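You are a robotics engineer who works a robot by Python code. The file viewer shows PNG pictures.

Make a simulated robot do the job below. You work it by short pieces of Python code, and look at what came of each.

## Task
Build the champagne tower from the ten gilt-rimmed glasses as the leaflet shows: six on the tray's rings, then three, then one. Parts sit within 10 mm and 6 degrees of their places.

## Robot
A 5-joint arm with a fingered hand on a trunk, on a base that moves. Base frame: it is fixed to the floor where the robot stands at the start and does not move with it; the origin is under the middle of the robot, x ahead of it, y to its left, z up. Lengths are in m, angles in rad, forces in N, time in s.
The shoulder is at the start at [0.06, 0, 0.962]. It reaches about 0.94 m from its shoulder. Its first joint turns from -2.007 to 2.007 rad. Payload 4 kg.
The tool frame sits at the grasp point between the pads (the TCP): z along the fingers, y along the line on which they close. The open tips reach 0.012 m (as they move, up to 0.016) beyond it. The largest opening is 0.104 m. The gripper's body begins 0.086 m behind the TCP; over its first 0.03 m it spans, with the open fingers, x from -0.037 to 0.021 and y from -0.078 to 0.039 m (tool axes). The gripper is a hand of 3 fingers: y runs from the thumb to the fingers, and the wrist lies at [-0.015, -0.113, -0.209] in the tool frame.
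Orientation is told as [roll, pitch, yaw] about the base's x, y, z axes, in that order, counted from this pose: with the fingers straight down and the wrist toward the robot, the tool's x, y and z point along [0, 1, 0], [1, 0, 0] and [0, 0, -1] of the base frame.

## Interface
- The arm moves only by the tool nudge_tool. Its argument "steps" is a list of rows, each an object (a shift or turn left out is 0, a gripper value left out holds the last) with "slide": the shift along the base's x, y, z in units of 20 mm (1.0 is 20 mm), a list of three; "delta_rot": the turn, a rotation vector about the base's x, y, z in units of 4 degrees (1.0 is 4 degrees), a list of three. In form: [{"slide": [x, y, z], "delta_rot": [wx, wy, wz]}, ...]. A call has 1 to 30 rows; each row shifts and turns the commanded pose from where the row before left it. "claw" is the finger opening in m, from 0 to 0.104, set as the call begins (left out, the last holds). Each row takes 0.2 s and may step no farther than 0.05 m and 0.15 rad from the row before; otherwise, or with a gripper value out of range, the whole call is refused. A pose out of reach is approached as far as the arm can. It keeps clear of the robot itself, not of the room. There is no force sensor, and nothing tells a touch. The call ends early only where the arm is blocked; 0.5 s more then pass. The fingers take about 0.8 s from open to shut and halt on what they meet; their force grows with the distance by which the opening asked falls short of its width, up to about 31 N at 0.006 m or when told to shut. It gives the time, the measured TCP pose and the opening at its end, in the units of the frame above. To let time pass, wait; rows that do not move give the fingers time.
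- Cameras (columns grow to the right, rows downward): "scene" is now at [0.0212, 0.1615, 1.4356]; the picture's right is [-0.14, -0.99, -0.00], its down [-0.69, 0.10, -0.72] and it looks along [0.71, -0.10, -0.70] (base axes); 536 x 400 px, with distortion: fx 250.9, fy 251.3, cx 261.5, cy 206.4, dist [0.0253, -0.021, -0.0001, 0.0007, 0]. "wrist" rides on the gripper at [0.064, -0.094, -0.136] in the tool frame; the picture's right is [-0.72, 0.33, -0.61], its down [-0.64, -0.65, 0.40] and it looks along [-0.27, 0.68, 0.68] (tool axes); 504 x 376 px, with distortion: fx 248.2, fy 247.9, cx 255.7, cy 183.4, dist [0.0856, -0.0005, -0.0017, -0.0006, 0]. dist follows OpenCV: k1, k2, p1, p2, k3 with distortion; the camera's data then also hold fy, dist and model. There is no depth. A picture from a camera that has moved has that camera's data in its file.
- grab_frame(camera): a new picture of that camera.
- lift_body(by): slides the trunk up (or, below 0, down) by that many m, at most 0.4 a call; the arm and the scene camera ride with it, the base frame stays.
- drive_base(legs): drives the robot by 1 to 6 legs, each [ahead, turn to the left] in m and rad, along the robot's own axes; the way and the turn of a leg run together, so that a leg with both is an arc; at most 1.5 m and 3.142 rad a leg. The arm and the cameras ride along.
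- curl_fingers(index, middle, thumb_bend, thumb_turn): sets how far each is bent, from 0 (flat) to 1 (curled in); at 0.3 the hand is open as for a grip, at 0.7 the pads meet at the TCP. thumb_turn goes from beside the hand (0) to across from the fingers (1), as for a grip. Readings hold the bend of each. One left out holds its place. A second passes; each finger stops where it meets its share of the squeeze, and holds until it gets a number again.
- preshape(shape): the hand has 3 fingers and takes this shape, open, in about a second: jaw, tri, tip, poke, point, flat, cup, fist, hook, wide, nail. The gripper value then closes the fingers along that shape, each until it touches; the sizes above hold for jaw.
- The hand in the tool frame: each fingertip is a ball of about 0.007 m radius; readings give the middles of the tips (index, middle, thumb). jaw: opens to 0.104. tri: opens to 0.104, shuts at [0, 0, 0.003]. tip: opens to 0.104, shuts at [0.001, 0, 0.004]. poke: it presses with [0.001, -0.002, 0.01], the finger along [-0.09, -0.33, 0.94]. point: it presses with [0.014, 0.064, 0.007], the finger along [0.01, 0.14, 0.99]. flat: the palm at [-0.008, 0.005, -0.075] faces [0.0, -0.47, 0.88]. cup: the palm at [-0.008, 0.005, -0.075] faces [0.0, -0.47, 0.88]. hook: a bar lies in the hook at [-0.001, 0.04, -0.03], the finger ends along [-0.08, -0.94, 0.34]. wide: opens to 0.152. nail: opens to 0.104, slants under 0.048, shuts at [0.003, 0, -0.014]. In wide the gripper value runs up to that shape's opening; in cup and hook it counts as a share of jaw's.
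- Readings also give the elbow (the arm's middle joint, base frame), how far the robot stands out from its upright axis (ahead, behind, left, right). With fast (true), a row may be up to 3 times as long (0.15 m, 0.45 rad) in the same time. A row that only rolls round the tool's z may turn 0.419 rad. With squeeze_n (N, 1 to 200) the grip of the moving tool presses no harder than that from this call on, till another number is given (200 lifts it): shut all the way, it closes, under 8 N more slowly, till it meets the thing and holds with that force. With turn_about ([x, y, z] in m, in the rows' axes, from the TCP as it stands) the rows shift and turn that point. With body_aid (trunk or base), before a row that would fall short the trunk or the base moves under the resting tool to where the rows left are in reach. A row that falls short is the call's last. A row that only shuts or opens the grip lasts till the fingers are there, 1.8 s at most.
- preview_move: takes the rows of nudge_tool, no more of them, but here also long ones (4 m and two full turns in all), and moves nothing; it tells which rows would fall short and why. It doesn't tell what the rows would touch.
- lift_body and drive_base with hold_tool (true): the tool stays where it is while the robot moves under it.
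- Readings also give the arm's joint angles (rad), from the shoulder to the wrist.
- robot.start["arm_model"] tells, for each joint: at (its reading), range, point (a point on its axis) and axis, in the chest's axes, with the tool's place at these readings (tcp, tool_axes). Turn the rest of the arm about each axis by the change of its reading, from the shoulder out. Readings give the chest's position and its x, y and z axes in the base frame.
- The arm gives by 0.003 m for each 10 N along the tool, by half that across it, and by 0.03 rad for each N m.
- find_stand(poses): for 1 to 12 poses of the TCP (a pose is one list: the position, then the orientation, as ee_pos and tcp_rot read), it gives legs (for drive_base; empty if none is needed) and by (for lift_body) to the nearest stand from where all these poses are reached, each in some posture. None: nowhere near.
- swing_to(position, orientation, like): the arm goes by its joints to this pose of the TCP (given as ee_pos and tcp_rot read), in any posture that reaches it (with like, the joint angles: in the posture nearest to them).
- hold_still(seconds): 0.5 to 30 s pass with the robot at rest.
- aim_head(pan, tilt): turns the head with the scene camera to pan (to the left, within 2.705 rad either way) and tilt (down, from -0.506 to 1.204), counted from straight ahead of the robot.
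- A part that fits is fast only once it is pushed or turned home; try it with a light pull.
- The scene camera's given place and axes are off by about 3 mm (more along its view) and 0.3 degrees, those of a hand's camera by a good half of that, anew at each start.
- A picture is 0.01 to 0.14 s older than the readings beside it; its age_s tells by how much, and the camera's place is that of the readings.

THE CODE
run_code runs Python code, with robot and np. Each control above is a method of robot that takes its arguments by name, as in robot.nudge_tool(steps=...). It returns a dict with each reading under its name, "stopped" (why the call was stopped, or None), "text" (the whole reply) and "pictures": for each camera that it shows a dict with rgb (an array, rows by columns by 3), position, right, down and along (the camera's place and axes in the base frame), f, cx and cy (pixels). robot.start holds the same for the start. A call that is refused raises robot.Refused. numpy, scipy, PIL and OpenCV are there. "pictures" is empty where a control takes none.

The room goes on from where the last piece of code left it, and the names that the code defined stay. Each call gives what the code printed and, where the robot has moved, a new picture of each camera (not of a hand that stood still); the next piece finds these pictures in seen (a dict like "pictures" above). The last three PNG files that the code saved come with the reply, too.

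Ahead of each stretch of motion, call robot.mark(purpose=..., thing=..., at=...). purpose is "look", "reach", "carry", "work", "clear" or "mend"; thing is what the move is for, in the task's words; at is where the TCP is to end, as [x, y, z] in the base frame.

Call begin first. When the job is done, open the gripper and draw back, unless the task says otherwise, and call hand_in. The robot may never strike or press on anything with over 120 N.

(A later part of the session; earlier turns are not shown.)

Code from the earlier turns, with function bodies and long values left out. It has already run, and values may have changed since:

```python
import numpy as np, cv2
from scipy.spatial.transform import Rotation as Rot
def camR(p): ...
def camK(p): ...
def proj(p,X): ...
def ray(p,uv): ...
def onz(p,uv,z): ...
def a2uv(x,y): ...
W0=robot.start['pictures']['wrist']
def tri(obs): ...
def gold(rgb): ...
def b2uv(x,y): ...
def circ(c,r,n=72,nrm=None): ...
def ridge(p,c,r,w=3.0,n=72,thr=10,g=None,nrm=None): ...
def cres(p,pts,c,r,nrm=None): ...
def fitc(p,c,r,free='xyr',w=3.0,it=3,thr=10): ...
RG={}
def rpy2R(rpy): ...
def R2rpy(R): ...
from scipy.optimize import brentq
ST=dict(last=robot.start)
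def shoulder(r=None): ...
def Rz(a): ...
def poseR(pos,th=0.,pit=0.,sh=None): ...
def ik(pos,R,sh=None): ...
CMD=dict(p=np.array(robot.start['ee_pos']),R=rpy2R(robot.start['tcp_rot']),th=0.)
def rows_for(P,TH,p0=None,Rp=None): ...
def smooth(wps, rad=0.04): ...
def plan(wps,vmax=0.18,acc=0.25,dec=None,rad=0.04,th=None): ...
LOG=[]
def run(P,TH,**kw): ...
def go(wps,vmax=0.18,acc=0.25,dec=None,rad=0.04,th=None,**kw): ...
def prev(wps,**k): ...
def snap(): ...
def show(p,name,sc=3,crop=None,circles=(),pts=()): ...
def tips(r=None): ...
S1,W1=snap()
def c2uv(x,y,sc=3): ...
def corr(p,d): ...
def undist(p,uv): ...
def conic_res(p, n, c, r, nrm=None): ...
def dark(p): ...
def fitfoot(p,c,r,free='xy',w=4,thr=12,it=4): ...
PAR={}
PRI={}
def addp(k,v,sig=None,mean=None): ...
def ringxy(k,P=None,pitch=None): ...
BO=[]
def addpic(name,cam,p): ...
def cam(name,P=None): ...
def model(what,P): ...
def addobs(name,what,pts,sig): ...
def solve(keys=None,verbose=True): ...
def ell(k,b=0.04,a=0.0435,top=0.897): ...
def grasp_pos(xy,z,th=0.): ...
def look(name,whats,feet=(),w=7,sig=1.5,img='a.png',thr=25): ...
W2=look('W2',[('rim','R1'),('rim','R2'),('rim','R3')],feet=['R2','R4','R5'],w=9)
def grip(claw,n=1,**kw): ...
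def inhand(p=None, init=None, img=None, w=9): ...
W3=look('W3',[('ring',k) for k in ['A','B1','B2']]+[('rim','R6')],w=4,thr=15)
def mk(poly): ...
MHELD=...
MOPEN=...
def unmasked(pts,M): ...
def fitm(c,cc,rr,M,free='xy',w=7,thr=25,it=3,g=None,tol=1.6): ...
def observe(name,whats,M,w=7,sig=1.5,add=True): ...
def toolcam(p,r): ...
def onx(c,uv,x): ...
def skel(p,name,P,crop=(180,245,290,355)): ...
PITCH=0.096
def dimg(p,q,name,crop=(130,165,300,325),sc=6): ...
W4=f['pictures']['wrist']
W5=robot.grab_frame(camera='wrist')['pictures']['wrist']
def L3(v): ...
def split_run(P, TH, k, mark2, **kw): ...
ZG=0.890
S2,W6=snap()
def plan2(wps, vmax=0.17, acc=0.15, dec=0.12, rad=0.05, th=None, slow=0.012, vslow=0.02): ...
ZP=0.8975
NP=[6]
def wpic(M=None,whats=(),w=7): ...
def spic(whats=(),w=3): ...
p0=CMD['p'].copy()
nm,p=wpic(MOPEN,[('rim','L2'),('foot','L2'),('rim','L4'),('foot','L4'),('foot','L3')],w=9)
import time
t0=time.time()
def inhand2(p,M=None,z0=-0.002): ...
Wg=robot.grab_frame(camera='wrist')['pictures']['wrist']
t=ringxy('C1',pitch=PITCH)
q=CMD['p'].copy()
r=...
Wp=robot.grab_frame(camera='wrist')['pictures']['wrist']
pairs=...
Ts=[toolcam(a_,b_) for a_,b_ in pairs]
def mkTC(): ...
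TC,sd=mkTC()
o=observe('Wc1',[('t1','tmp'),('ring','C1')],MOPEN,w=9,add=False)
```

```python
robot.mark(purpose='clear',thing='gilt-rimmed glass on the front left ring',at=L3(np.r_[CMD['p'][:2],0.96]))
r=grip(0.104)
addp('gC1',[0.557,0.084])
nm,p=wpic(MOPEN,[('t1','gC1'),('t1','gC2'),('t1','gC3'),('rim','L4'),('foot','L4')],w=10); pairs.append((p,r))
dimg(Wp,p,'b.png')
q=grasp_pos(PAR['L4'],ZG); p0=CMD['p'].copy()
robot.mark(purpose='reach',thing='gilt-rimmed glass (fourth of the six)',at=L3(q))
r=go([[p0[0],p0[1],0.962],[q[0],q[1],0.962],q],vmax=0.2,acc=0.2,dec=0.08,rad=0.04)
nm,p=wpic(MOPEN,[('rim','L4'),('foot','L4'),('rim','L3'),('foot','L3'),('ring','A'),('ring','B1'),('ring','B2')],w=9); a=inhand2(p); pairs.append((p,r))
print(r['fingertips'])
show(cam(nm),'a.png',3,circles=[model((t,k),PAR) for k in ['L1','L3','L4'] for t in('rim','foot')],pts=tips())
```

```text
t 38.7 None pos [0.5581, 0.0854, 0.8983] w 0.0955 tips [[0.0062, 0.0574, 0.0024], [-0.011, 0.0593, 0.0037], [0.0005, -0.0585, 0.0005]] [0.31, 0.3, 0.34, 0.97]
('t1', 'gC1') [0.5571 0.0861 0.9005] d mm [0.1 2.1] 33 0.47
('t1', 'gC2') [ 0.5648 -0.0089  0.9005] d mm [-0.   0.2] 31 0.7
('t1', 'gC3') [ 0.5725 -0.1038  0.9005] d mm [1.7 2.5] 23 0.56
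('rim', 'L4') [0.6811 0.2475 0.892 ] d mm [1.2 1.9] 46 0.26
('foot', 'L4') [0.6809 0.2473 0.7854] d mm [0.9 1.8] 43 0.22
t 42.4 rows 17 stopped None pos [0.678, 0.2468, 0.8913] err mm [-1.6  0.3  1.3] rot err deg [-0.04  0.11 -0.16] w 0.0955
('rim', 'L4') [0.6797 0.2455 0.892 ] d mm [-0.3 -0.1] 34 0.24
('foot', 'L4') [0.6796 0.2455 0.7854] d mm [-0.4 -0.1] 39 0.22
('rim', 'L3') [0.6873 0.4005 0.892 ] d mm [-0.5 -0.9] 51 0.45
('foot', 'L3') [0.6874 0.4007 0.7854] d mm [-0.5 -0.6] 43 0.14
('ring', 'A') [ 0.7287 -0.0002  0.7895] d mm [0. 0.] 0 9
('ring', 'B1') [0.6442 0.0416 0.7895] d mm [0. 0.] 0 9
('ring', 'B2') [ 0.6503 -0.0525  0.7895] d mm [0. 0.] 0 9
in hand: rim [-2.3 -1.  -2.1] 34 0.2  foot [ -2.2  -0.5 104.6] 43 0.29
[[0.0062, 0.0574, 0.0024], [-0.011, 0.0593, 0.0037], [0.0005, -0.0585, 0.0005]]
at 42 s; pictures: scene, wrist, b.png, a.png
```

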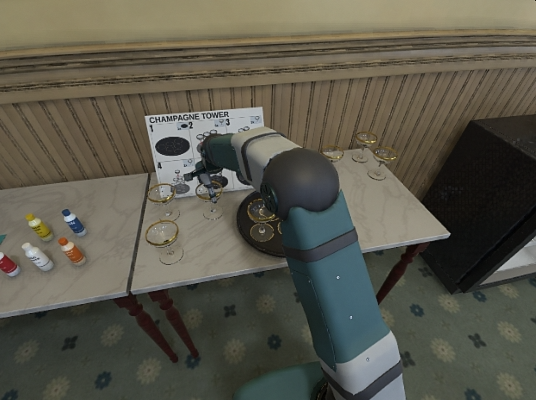

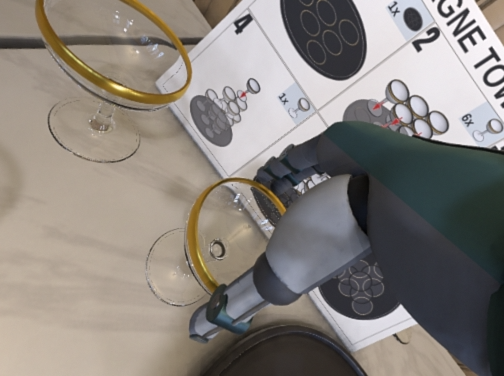

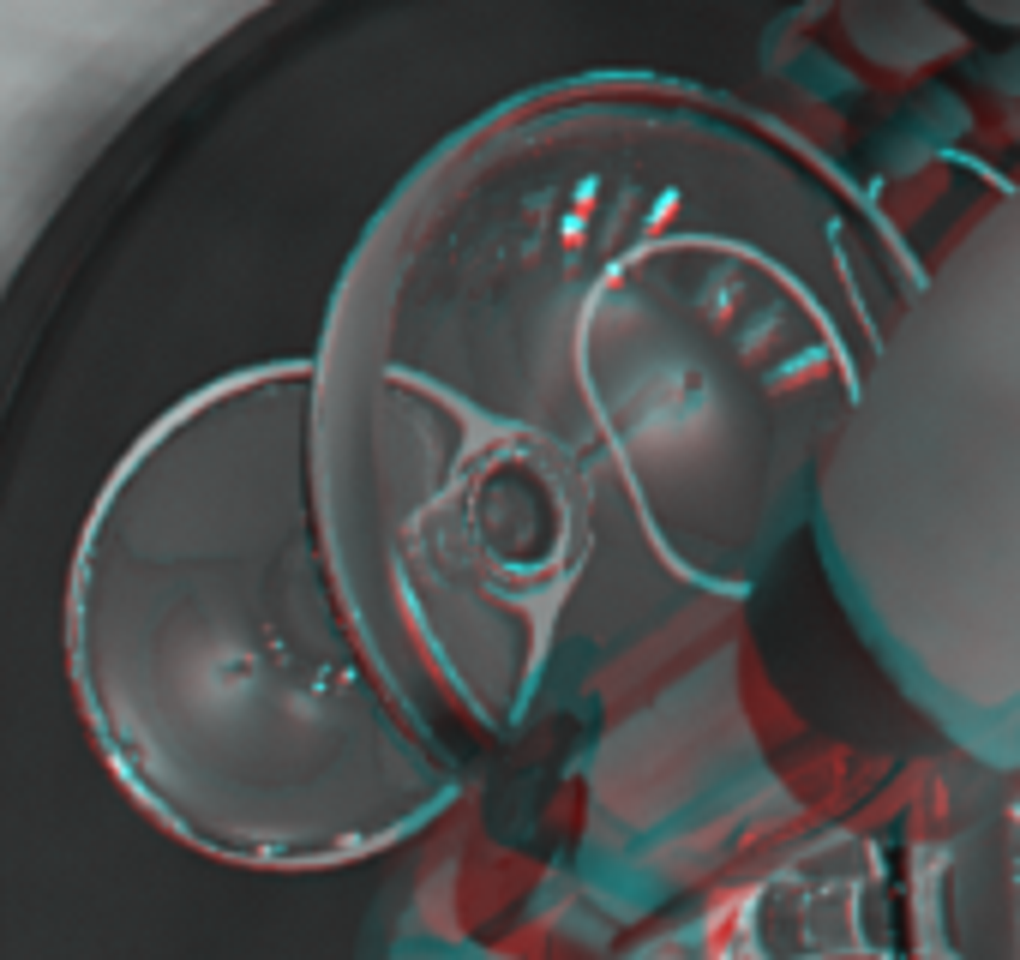

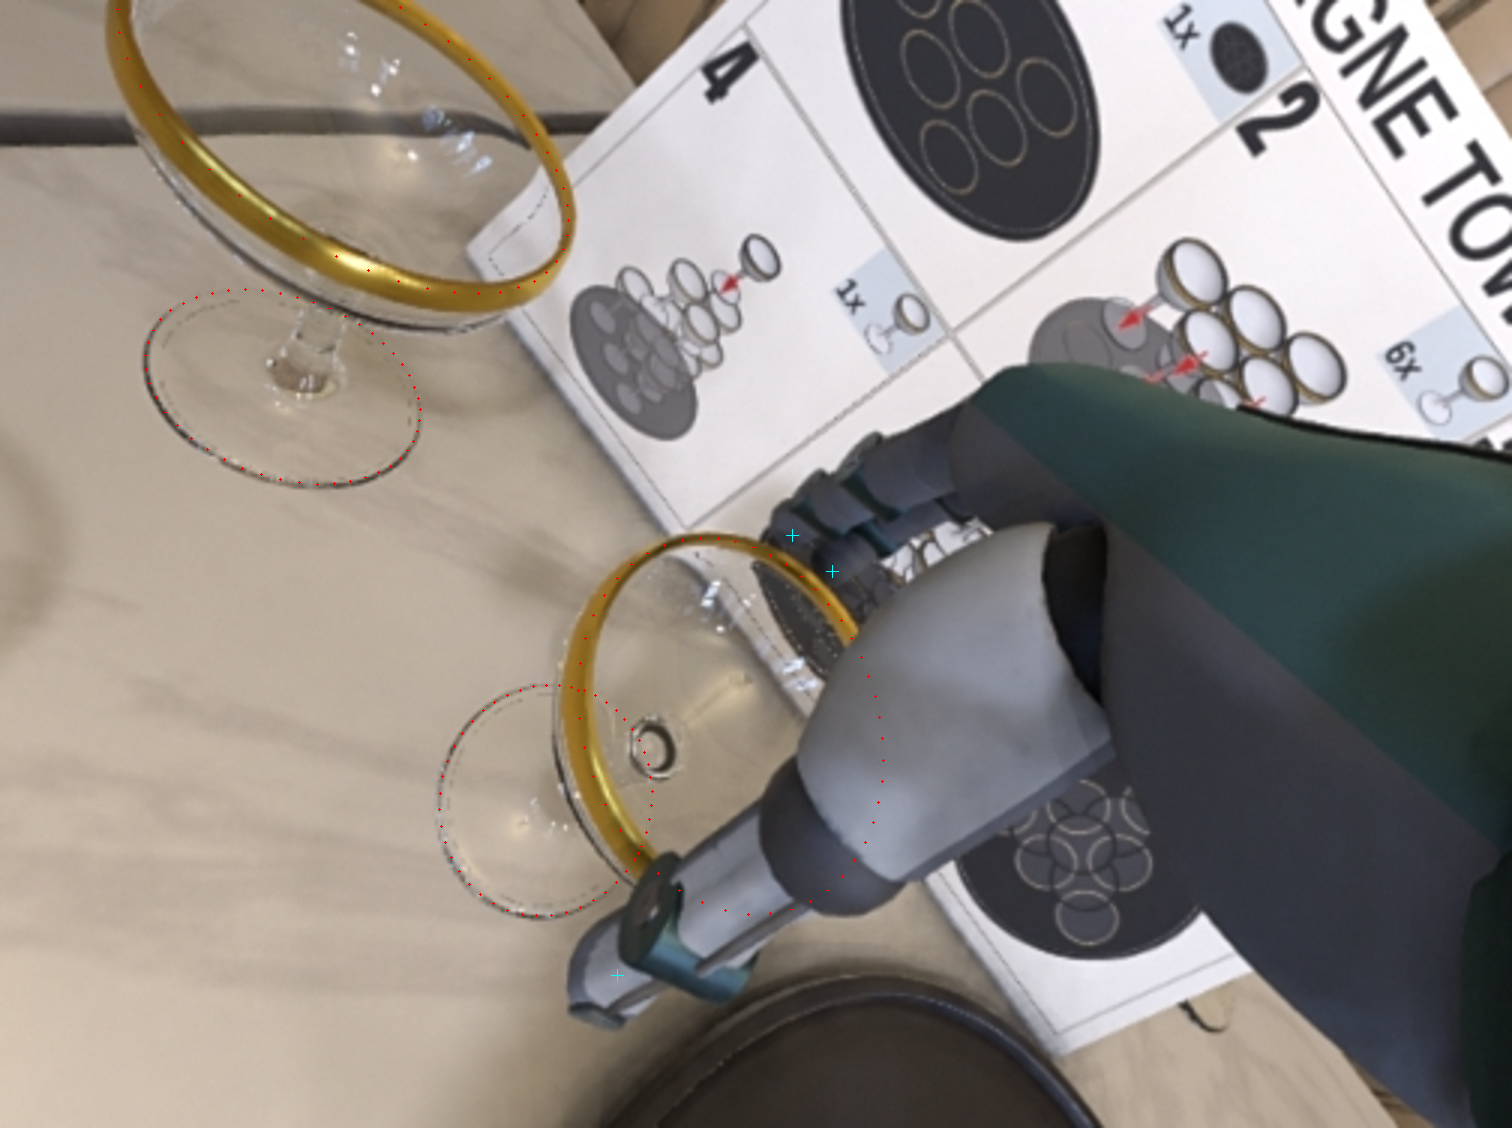

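```python
r=grip(0.0,squeeze_n=8); Wg=robot.grab_frame(camera='wrist')['pictures']['wrist']; a=inhand2(Wg); pairs.append((Wg,r))
assert 0.076<r['gripper_width']<0.087
def tcp_for(xy,z,off,th=None):
    th=CMD['th'] if th is None else th
    q=np.r_[xy,z]; R=poseR(q,th); d=R@np.array(off); return q-np.r_[d[:2],0]
t=ringxy('B1',pitch=PITCH); q=CMD['p'].copy(); e=tcp_for(t,ZP,a[0]); print(t,e)
robot.mark(purpose='carry',thing='gilt-rimmed glass to the middle left ring',at=L3(e))
r=go([[q[0],q[1],0.955],[e[0]+0.022,e[1]+0.012,0.955],[e[0]+0.004,e[1],0.921]],vmax=0.15,acc=0.15,dec=0.08,rad=0.04)
nm,p=wpic(MHELD,[('t1','gC1'),('t1','gC2'),('t1','gC3'),('ring','A'),('rim','R6'),('foot','R6')],w=10); pairs.append((p,r))
a=inhand2(p); print(r['fingertips'])
show(cam(nm),'a.png',3,circles=[model(('t1',k),PAR) for k in ['gC1','gC2','gC3']]+[model(('ring',k),PAR) for k in RG],pts=tips())
```

```text
t 45.7 None pos [0.6779, 0.2468, 0.8913] w 0.0795 tips [[0.0062, 0.0468, 0.0044], [-0.0111, 0.0469, 0.0043], [-0.0006, -0.0493, 0.0033]] [0.4, 0.39, 0.4, 0.99]
in hand: rim [-2.8 -0.7 -1.8] 33 0.33  foot [ -2.7  -0.5 104.9] 45 0.28
[0.6447 0.0425] [0.6452 0.0453 0.8975]
t 49.2 rows 16 stopped None pos [0.6492, 0.0457, 0.9215] err mm [-0.   0.4  0.5] rot err deg [ 0.13 -0.22  0.08] w 0.0794
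('t1', 'gC1') [0.5541 0.0849 0.9005] d mm [-2.9  0.9] 21 0.07
('t1', 'gC2') [ 0.5621 -0.0089  0.9005] d mm [-2.7  0.3] 21 0.4
('t1', 'gC3') [ 0.5708 -0.1063  0.9005] d mm [0. 0.] 0 9
('ring', 'A') [ 0.7287 -0.0002  0.7895] d mm [0. 0.] 0 9
('rim', 'R6') [ 0.933  -0.0508  0.892 ] d mm [0. 0.] 0 9
('foot', 'R6') [ 0.933  -0.0508  0.7854] d mm [0. 0.] 0 9
in hand: rim [-2.4 -1.3 -3.6] 30 0.21  foot [ -1.1  -1.3 103.1] 12 0.49
[[0.0068, 0.0462, 0.0039], [-0.0111, 0.0469, 0.0043], [0.0002, -0.0479, 0.0027]]
at 49 s; pictures: scene, wrist, a.png
```

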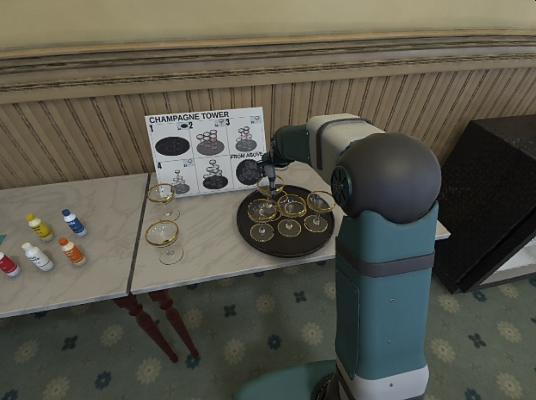

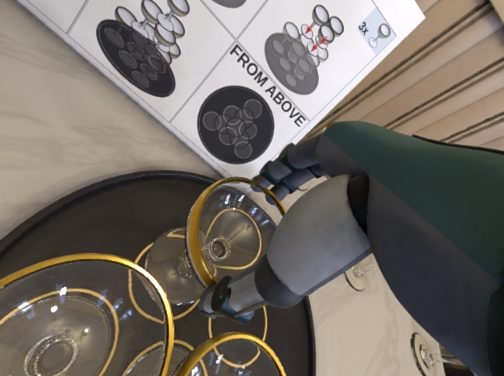

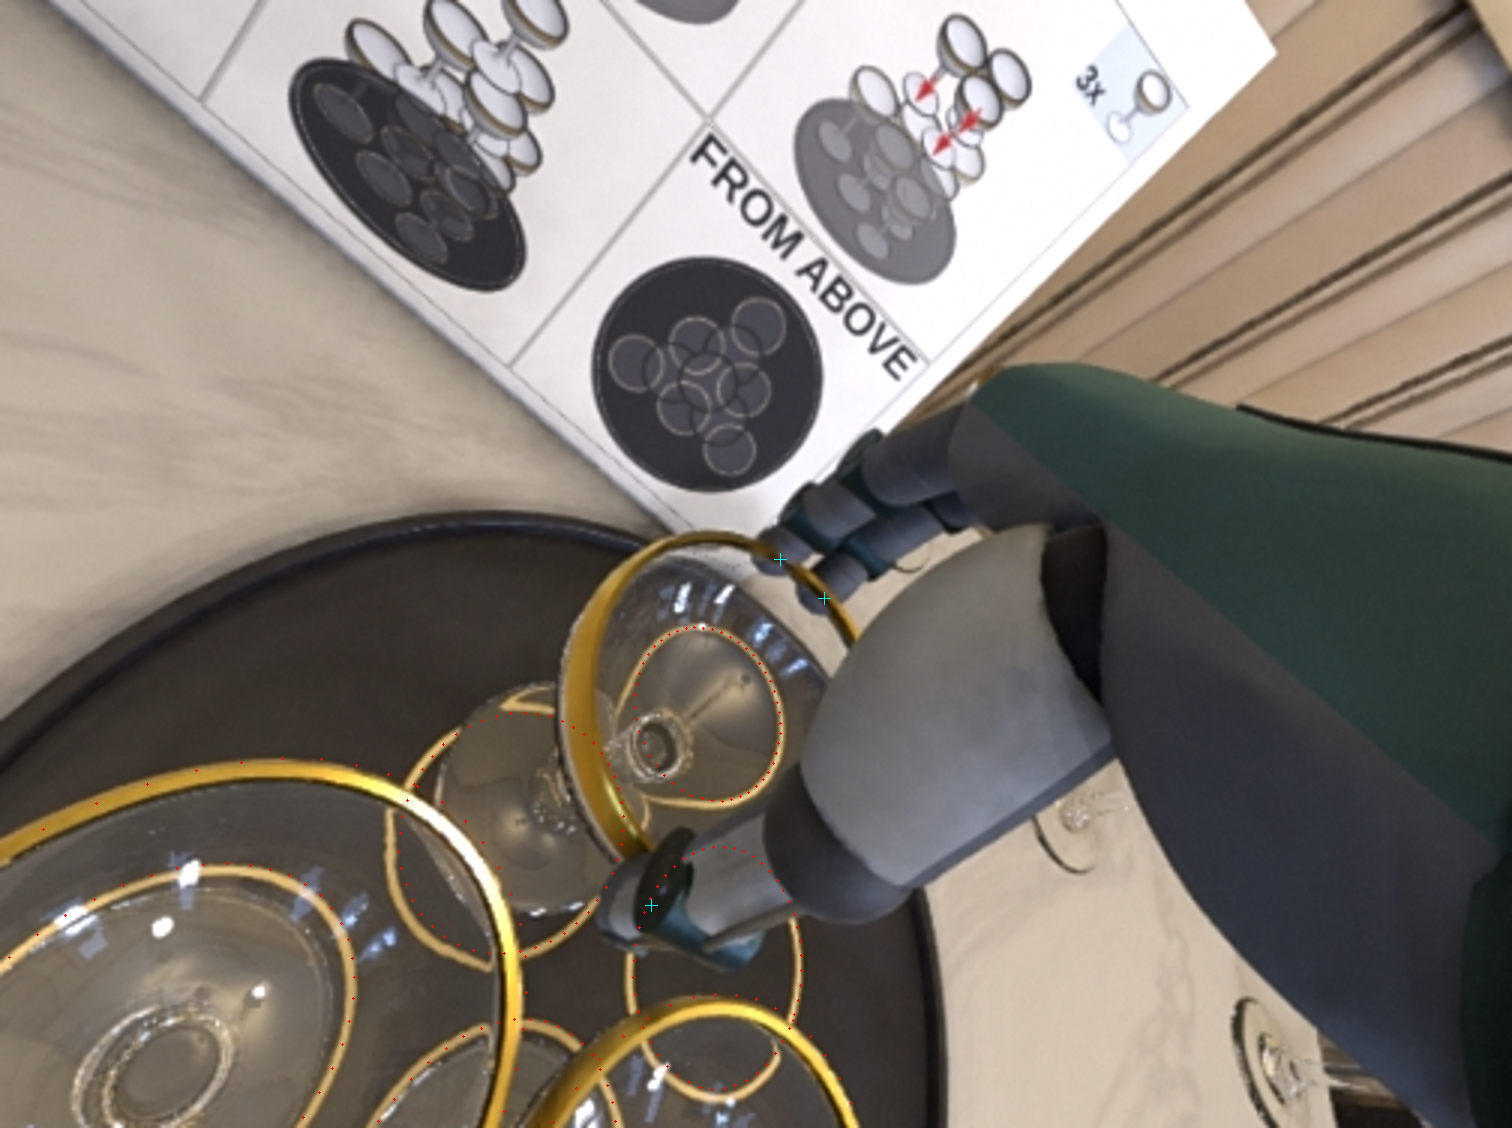

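```python
ZP=0.898
e=tcp_for(t,ZP,[-0.0018,-0.0013,0]); print(e)
r=run(*plan2([[e[0]+0.001,e[1],0.907],e],vmax=0.04,acc=0.08,rad=0.008,slow=0.008))
Wp=robot.grab_frame(camera='wrist')['pictures']['wrist']; a=inhand2(Wp); print(r['fingertips'])
show(Wp,'a.png',3)
```

```text
[0.6459 0.0443 0.898 ]
t 50.8 rows 7 stopped None pos [0.6458, 0.0454, 0.9001] err mm [-0.1  1.1  2.1] rot err deg [ 0.13 -0.22  0.16] w 0.0793
in hand: rim [-2.5 -0.4 -2.4] 31 0.3  foot [ -1.7  -3.7 104.3] 25 0.32
[[0.0068, 0.0462, 0.0039], [-0.0111, 0.0469, 0.0043], [0.0002, -0.0479, 0.0027]]
at 51 s; pictures: scene, wrist, a.png
```

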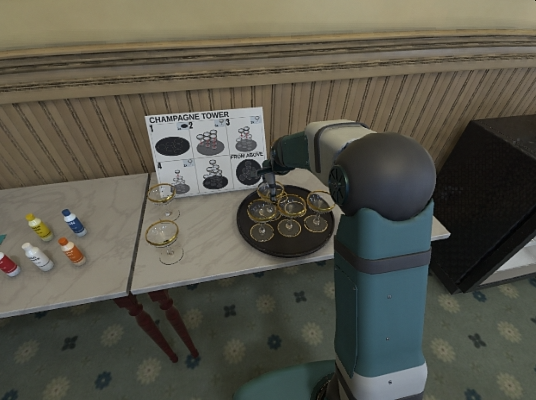

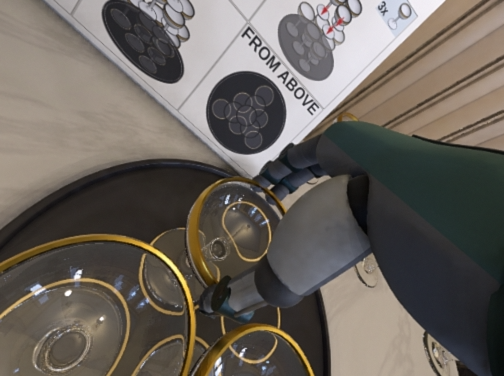

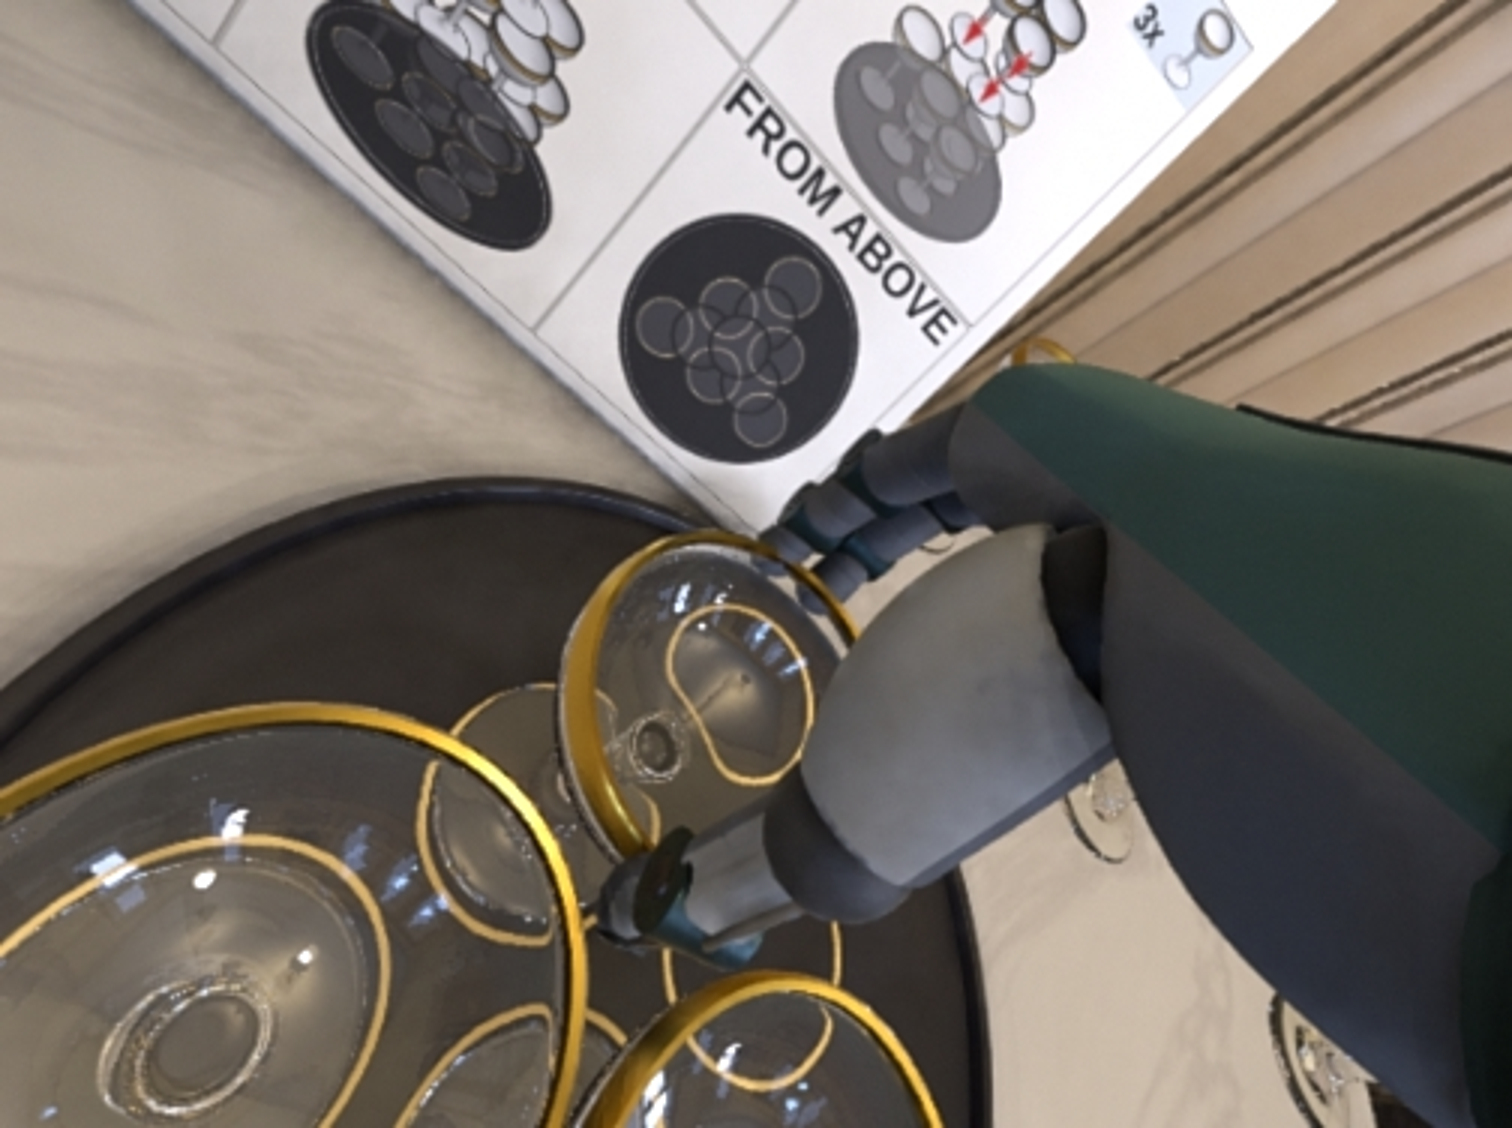

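```python
robot.mark(purpose='clear',thing='gilt-rimmed glass on the middle left ring',at=L3(np.r_[CMD['p'][:2],0.96]))
r=grip(0.094)
addp('gB1',t)
nm,p=wpic(MOPEN,[('t1','gB1'),('t1','gC1'),('t1','gC2')],w=10); pairs.append((p,r))
a=inhand2(p)
dimg(Wp,p,'b.png',crop=(130,165,310,376),sc=5); show(cam(nm),'a.png',3,pts=tips())
print(tips())
```

```text
t 51.8 None pos [0.6459, 0.0452, 0.9002] w 0.0936 tips [[0.0055, 0.0539, 0.0035], [-0.0115, 0.0535, 0.004], [0.0005, -0.0557, 0.0027]] [0.34, 0.34, 0.34, 0.98]
('t1', 'gB1') [0.6448 0.043  0.9005] d mm [0.1 0.5] 32 0.42
('t1', 'gC1') [0.5547 0.0834 0.9005] d mm [-2.3 -0.6] 28 0.22
('t1', 'gC2') [ 0.5628 -0.0106  0.9005] d mm [-2.  -1.5] 22 0.64
in hand: rim [-1.8 -0.5 -2.3] 31 0.37  foot [ -1.8  -0.5 104.4] 0 9
[[0.6995 0.0535 0.8969]
 [0.6999 0.0365 0.8964]
 [0.5903 0.0428 0.8973]]
at 52 s; pictures: scene, wrist, b.png, a.png
```

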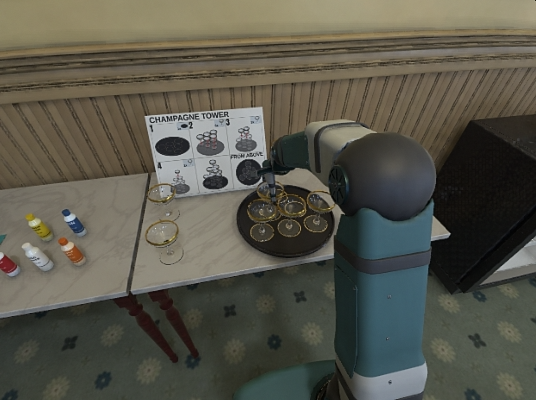

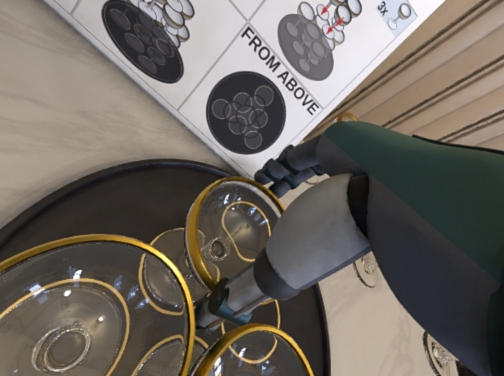

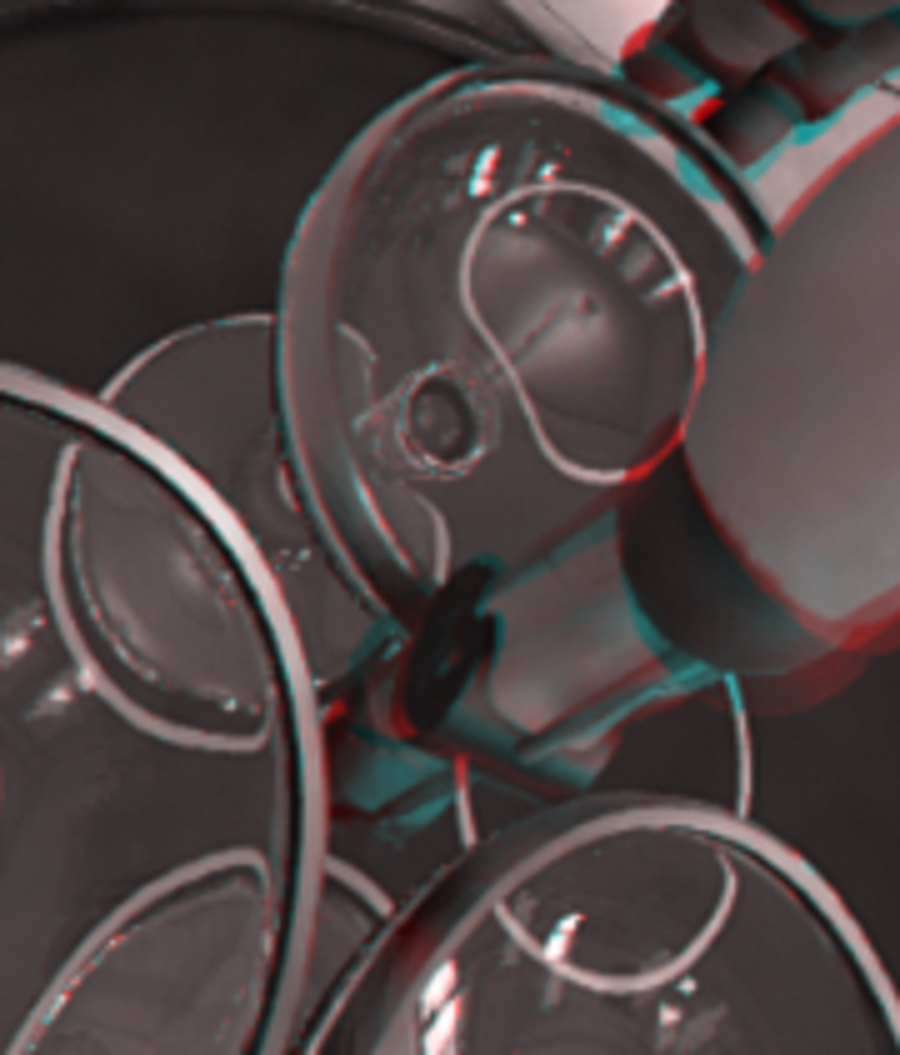

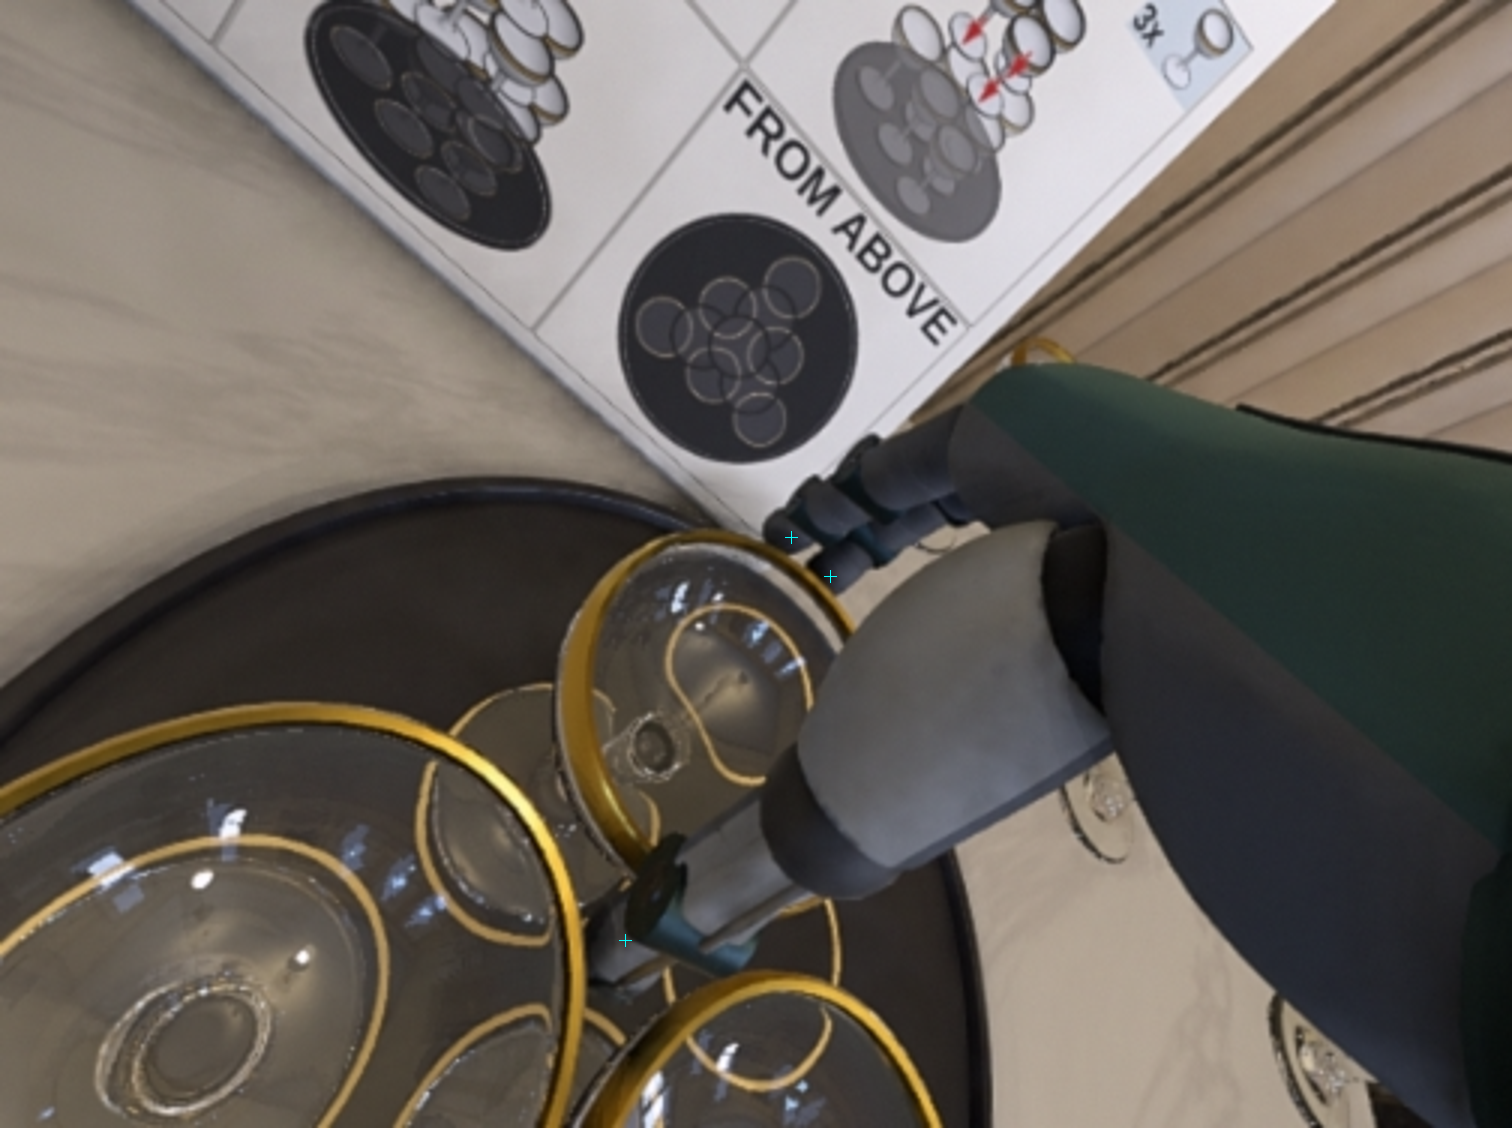

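```python
def Ry(a): return Rot.from_rotvec([0,a,0]).as_matrix()
def heading(q,th): y=poseR(q,th)[:,1]; return np.arctan2(y[1],y[0])
def th_for(xy,head): return brentq(lambda t:heading(np.r_[xy,0.9],t)-head,-0.7,0.7)
def levelR(q,th): return poseR(q,th)@Ry(-th)
def inhand2(p,th=None,z0=-0.002):
    th=CMD['th'] if th is None else th
    c=dict(TC); c['rgb']=p['rgb']
    for k in('position','right','down','along'): c[k]=Ry(th)@np.array(TC[k])
    v,pts,e=fitm(c,[0,0,z0],PAR['rrim'][0],MOPEN,free='xyz',w=10,it=4)
    vf,pf,ef=fitm(c,[v[0],v[1],v[2]+0.1067],PAR['rfoot'][0],MOPEN,w=4,thr=12,g=dark(c),tol=1.0)
    print('in hand: rim',(v[:3]*1000).round(1),len(pts),round(e,2),' foot',(vf[:3]*1000).round(1),len(pf),round(ef,2)); return v[:3],vf[:3]
def tcp_for(xy,z,off,th=None):
    th=CMD['th'] if th is None else th
    q=np.r_[xy,z]; d=levelR(q,th)@np.array(off); return q-np.r_[d[:2],0]
def grasp_pos(xy,z,th=0.,dx=0.0):
    return tcp_for(xy,z,[-0.0005+0.0035*np.sin(th)+dx,0,0],th)
TC,sd=mkTC()
s=solve(keys=[k for k in PAR if not k.startswith('n_') or k[2:] not in('W0','S0')],verbose=True)
thB2=th_for(ringxy('B2',pitch=PITCH),PAR['tray'][2]); print(np.degrees(thB2),np.degrees(th_for(ringxy('A',pitch=PITCH),PAR['tray'][2])))
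p0=CMD['p'].copy()
r=go([[p0[0],p0[1],0.935]],vmax=0.1,acc=0.15,dec=0.3)
q=grasp_pos(PAR['L1'],ZG,thB2)
robot.mark(purpose='reach',thing='gilt-rimmed glass (fifth of the six)',at=L3(q))
r=go([[p0[0]-0.01,p0[1]+0.03,0.965],[q[0],q[1],0.965],q],vmax=0.2,acc=0.25,dec=0.08,rad=0.04,th=thB2,claw=0.104)
nm,p=wpic(MOPEN,[('rim','L1'),('foot','L1'),('rim','L3'),('foot','L3')],w=9); a=inhand2(p); pairs.append((p,r))
print(r['fingertips'])
show(cam(nm),'a.png',3,circles=[model((t,k),PAR) for k in ['L1','L3'] for t in('rim','foot')],pts=tips())
```

```text
cs [ 0.0023  0.0014  0.0007 -0.0012 -0.0027 -0.0003] [1.1 1.4 1.3 1.  1.4 1.1]
cw [ 0.0007  0.0011 -0.0004  0.003   0.0014  0.0019] [1.1 1.  1.5 1.2 0.9 1.2]
L1 [0.5108 0.3716] [1.2 1.1]
L2 [0.4945 0.2206] [1.1 0.9]
L3 [0.6853 0.3983] [1.5 1.3]
L4 [0.6776 0.2437] [1.3 1.1]
R1 [ 0.551  -0.3394] [1.1 1. ]
R2 [ 0.6806 -0.3719] [1.2 1.1]
R3 [ 0.8074 -0.4445] [1.5 1.4]
R4 [ 0.9378 -0.4263] [1.8 1.6]
R5 [ 0.8452 -0.2411] [1.6 1.3]
R6 [ 0.9293 -0.0516] [1.7 1.4]
zrim [0.8934] [1.8]
rrim [0.0427] [0.1]
zfoot [0.7871] [1.8]
rfoot [0.0354] [0.1]
tray [ 0.6176 -0.0079  0.0636  0.0938] [1.2 1.  1.6 0.2]
zring [0.7915] [1.9]
rring [0.0382] [0.1]
corner [ 0.472  -0.5424  0.7816] [1.3 1.4 2.4]
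zrim1 [0.9027] [1.8]
gC2 [ 0.5615 -0.0096] [1.1 0.9]
gC3 [ 0.5683 -0.106 ] [1.1 1. ]
gC1 [0.5532 0.0836] [1.1 0.9]
gB1 [0.6428 0.043 ] [1.3 1. ]
-7.366860223213385 -3.5763407956405633
t 53.3 rows 5 stopped None pos [0.6468, 0.0448, 0.9355] err mm [0.9 0.5 0.5] rot err deg [-0.05 -0.12  0.1 ] w 0.0932
t 57.3 rows 19 stopped None pos [0.5093, 0.3733, 0.8912] err mm [-0.8  1.   1.2] rot err deg [ 0.18  0.03 -0.19] w 0.104
('rim', 'L1') [0.5114 0.3733 0.8934] d mm [0.6 1.7] 33 0.21
('foot', 'L1') [0.5111 0.3733 0.7871] d mm [0.3 1.7] 41 0.24
('rim', 'L3') [0.6853 0.3983 0.8934] d mm [0. 0.] 0 9
('foot', 'L3') [0.687  0.4017 0.7871] d mm [1.7 3.5] 14 0.11
in hand: rim [-0.7  1.3 -1.6] 31 0.22  foot [ -0.7   0.8 105.1] 39 0.24
[[0.0055, 0.0593, 0.0025], [-0.0107, 0.0581, 0.0041], [-0.0001, -0.0584, 0.0021]]
at 57 s; pictures: scene, wrist, a.png
```

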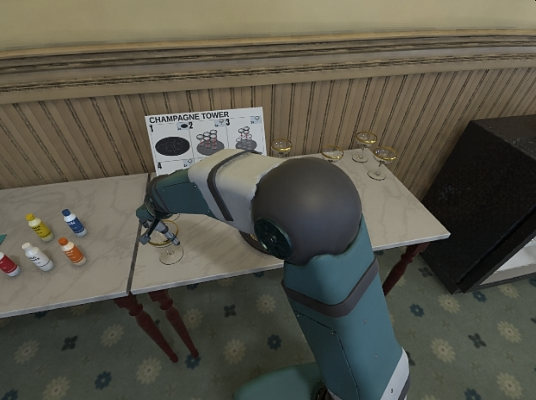

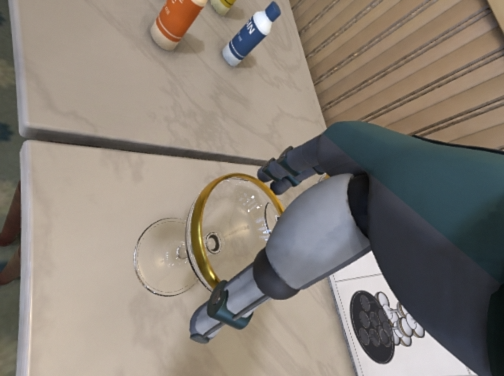

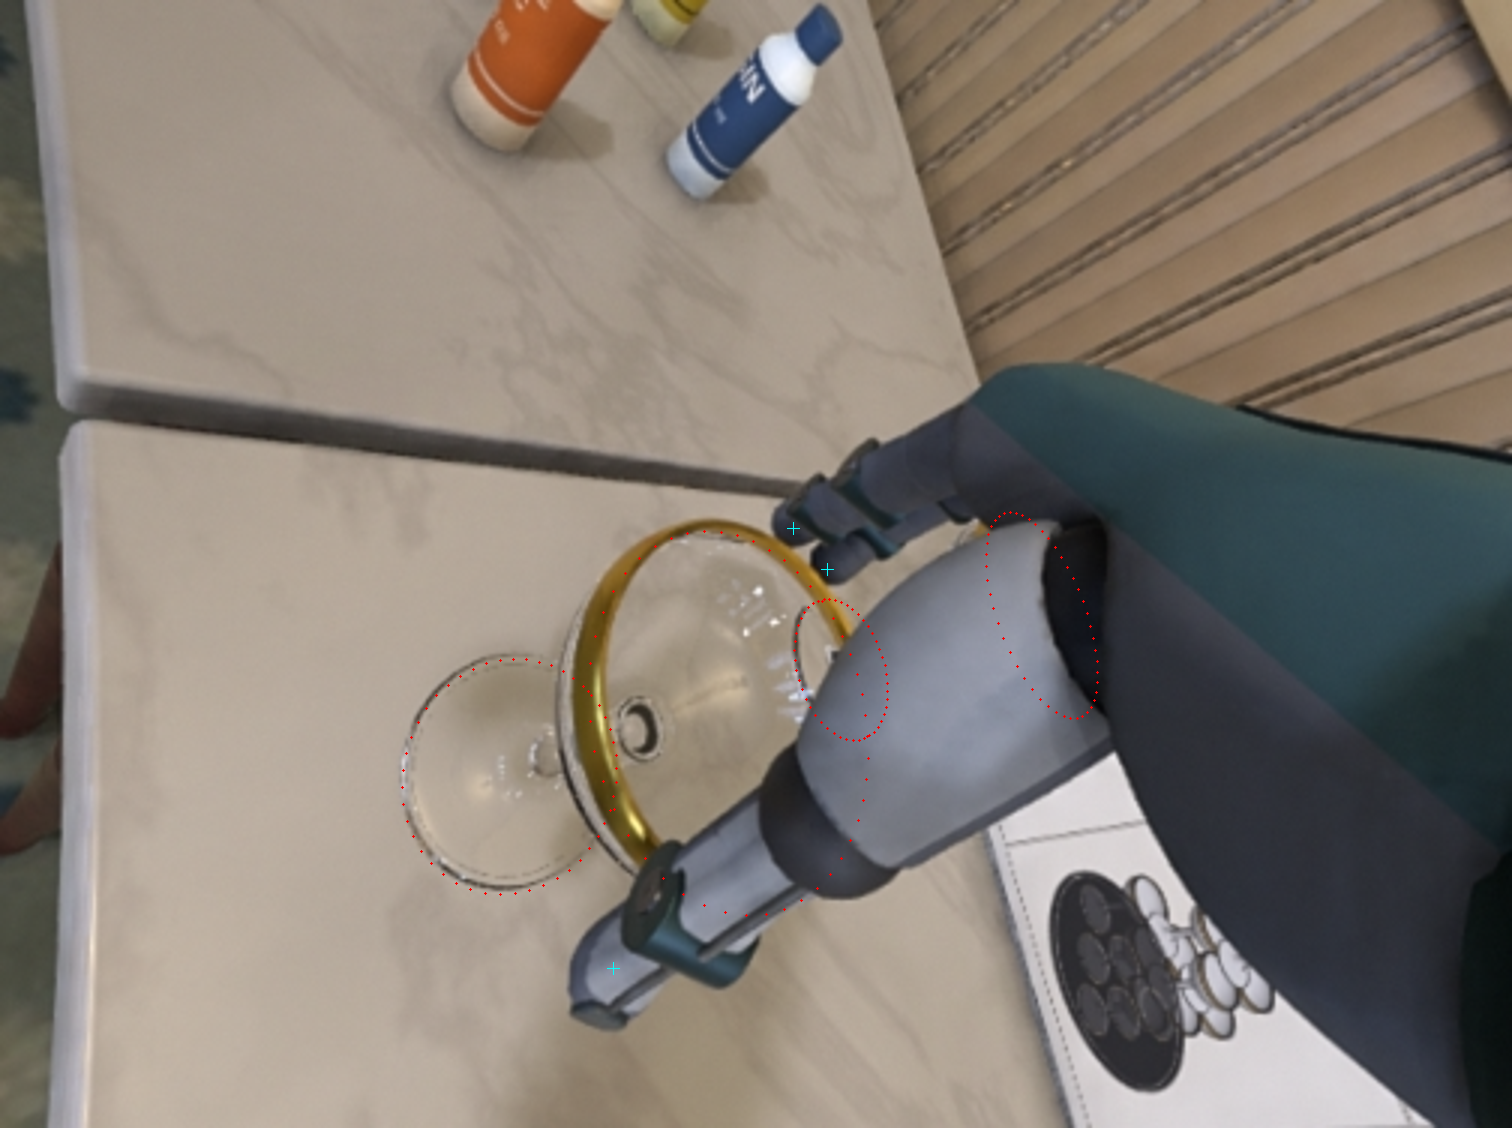

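```python
cw_old=np.array([0.0002,-0.0002,0.0008,0.0021,0.0018,0.0023])
PAR['cw']=cw_old.copy(); PRI['cw']=(cw_old.copy(),np.array([.0002]*3+[.001]*3))
BO[:]=[(a_,b_,c_,(4.0 if (b_[0]=='t1' and a_[0]=='W') else d_)) for a_,b_,c_,d_ in BO]
s=solve(); TC,sd=mkTC()
robot.mark(purpose='reach',thing='gilt-rimmed glass (fifth of the six)',at=L3(CMD['p']))
r=grip(0.0,squeeze_n=8); Wg=robot.grab_frame(camera='wrist')['pictures']['wrist']; a=inhand2(Wg); pairs.append((Wg,r))
assert 0.076<r['gripper_width']<0.087
t=ringxy('B2',pitch=PITCH); q=CMD['p'].copy(); e=tcp_for(t,ZP,a[0]); print(t,e)
wps=[[q[0],q[1],1.04],[e[0]+0.012,e[1]-0.012,1.04],[e[0]+0.008,e[1]-0.008,0.96],[e[0]+0.004,e[1]-0.003,0.921]]
P,TH=plan(wps,vmax=0.18,acc=0.15,dec=0.08,rad=[0.09,0.03,0.01]); print(len(P)); print(P)
```

```text
cs [ 0.0017  0.0011 -0.0006 -0.0009 -0.0019  0.0001] [1.  0.8 0.7 1.  1.1 0.7]
cw [ 0.0001 -0.0002  0.0008  0.0027  0.002   0.0024] [0.2 0.2 0.2 0.7 0.7 0.6]
L1 [0.512 0.374] [0.4 0.4]
L2 [0.4958 0.2222] [0.3 0.3]
L3 [0.6872 0.4008] [0.5 0.5]
L4 [0.6795 0.2455] [0.4 0.4]
R1 [ 0.5528 -0.3399] [0.4 0.4]
R2 [ 0.6829 -0.3723] [0.4 0.4]
R3 [ 0.8102 -0.4451] [0.7 0.6]
R4 [ 0.941  -0.4267] [0.9 0.7]
R5 [ 0.848 -0.241] [0.7 0.6]
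R6 [ 0.9323 -0.0508] [0.8 0.5]
zrim [0.8922] [0.3]
rrim [0.0429] [0.1]
zfoot [0.7855] [0.4]
rfoot [0.0356] [0.1]
tray [ 0.6197 -0.0072  0.0642  0.0942] [0.4 0.3 0.9 0.1]
zring [0.7897] [0.5]
rring [0.0383] [0.1]
corner [ 0.4736 -0.5434  0.7802] [0.8 1.1 1.6]
zrim1 [0.9012] [0.6]
gC2 [ 0.5633 -0.0092] [0.5 0.5]
gC3 [ 0.5706 -0.1058] [0.8 0.7]
gC1 [0.5545 0.0843] [0.5 0.5]
gB1 [0.6444 0.0433] [1.  0.8]
t 58.6 None pos [0.5092, 0.3733, 0.8913] w 0.0812 tips [[0.0055, 0.0485, 0.0041], [-0.0111, 0.0486, 0.0035], [0.0008, -0.0471, 0.0039]] [0.38, 0.38, 0.4, 0.98]
in hand: rim [-1.5  1.7 -0.5] 32 0.35  foot [ -1.5   0.6 106.2] 41 0.26
[ 0.6504 -0.0534] [ 0.6487 -0.052   0.898 ]
28
[[ 0.5101  0.3723  0.894 ]
 [ 0.5101  0.3723  0.9036]
 [ 0.5101  0.3723  0.9189]
 [ 0.5101  0.3723  0.9398]
 [ 0.5104  0.3714  0.9664]
 [ 0.513   0.3639  0.9975]
 [ 0.5201  0.3433  1.0243]
 [ 0.5306  0.313   1.0375]
 [ 0.5419  0.28    1.04  ]
 [ 0.5533  0.247   1.04  ]
 [ 0.5648  0.2139  1.04  ]
 [ 0.5762  0.1808  1.04  ]
 [ 0.5876  0.1477  1.04  ]
 [ 0.599   0.1147  1.04  ]
 [ 0.6104  0.0816  1.04  ]
 [ 0.6218  0.0485  1.04  ]
 [ 0.6332  0.0156  1.04  ]
 [ 0.6438 -0.0152  1.04  ]
 [ 0.6534 -0.043   1.0394]
 [ 0.6592 -0.0613  1.0234]
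 [ 0.6587 -0.062   1.0001]
 [ 0.6577 -0.061   0.9797]
 [ 0.6567 -0.06    0.9624]
 [ 0.6554 -0.0584  0.9481]
 [ 0.6543 -0.057   0.9369]
 [ 0.6535 -0.056   0.9286]
 [ 0.6529 -0.0553  0.9234]
 [ 0.6527 -0.055   0.921 ]]
at 59 s; pictures: scene, wrist
```

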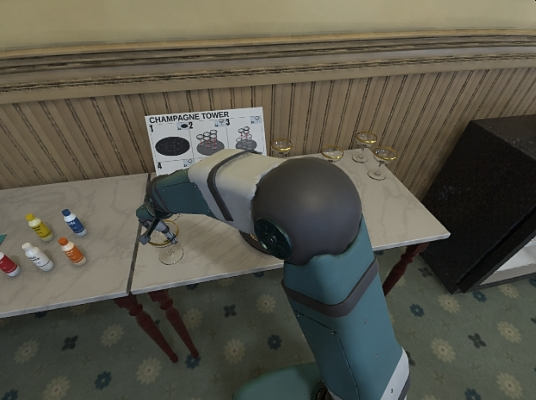

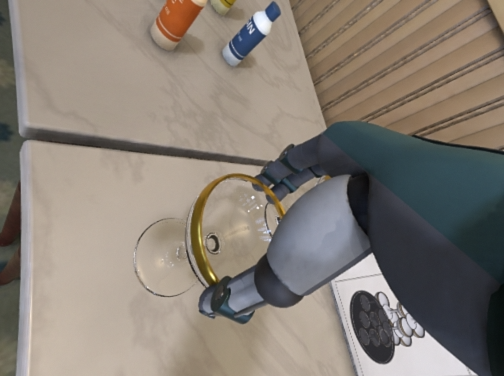

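```python
robot.mark(purpose='carry',thing='gilt-rimmed glass to the middle right ring',at=L3(e))
r=run(P,TH)
nm,p=wpic(MHELD); pairs.append((p,r))
o=observe(nm,[('t1','gB1'),('t1','gC2'),('t1','gC3'),('rim','R6'),('foot','R6'),('ring','A')],MHELD,w=10,add=False)
a=inhand2(p); print(r['fingertips']); print(tips())
show(cam(nm),'a.png',3,circles=[model(('t1',k),PAR) for k in ['gC1','gC2','gC3','gB1']]+[model(('ring',k),PAR) for k in RG],pts=tips())
def thumbclear(e,ks,ty=-0.048):
    th=np.array(e)+poseR(e,CMD['th'])@np.array([0.0005,ty,0.0])
    print('thumb clearance mm',{k:round(float(np.linalg.norm(th[:2]-PAR[k][:2])-0.0436-0.008)*1000,1) for k in ks})
e=tcp_for(t,ZP,a[0]); print(e); thumbclear(e,['gC2','gC3']); thumbclear(e,['gC2','gC3'],-0.0555)
```

```text
t 64.6 rows 28 stopped None pos [0.6533, -0.0552, 0.9201] err mm [ 0.6 -0.2 -0.9] rot err deg [-0.01 -0.23 -0.11] w 0.0802
('t1', 'gB1') [0.6465 0.0437 0.9012] d mm [2.1 0.4] 66 0.5
('t1', 'gC2') [ 0.5638 -0.0089  0.9012] d mm [0.5 0.3] 21 0.31
('t1', 'gC3') [ 0.5711 -0.1057  0.9012] d mm [0.5 0.1] 20 0.2
('rim', 'R6') [ 0.9326 -0.0497  0.8922] d mm [0.2 1.1] 47 0.24
('foot', 'R6') [ 0.9332 -0.0497  0.7855] d mm [0.9 1.1] 46 0.19
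('ring', 'A') [0.7298 0.0005 0.7897] d mm [1.5 0.8] 58 0.65
in hand: rim [-1.8  1.9 -0.6] 29 0.25  foot [ -1.8   1.9 106.1] 0 9
[[0.0059, 0.0481, 0.0044], [-0.0111, 0.0486, 0.0035], [0.0004, -0.0456, 0.0033]]
[[ 0.701  -0.047   0.9152]
 [ 0.7025 -0.0637  0.9183]
 [ 0.6078 -0.058   0.9166]]
[ 0.6484 -0.0517  0.898 ]
thumb clearance mm {'gC2': 6.9, 'gC3': 7.8}
thumb clearance mm {'gC2': 2.9, 'gC3': 4.0}
at 65 s; pictures: scene, wrist, a.png
```

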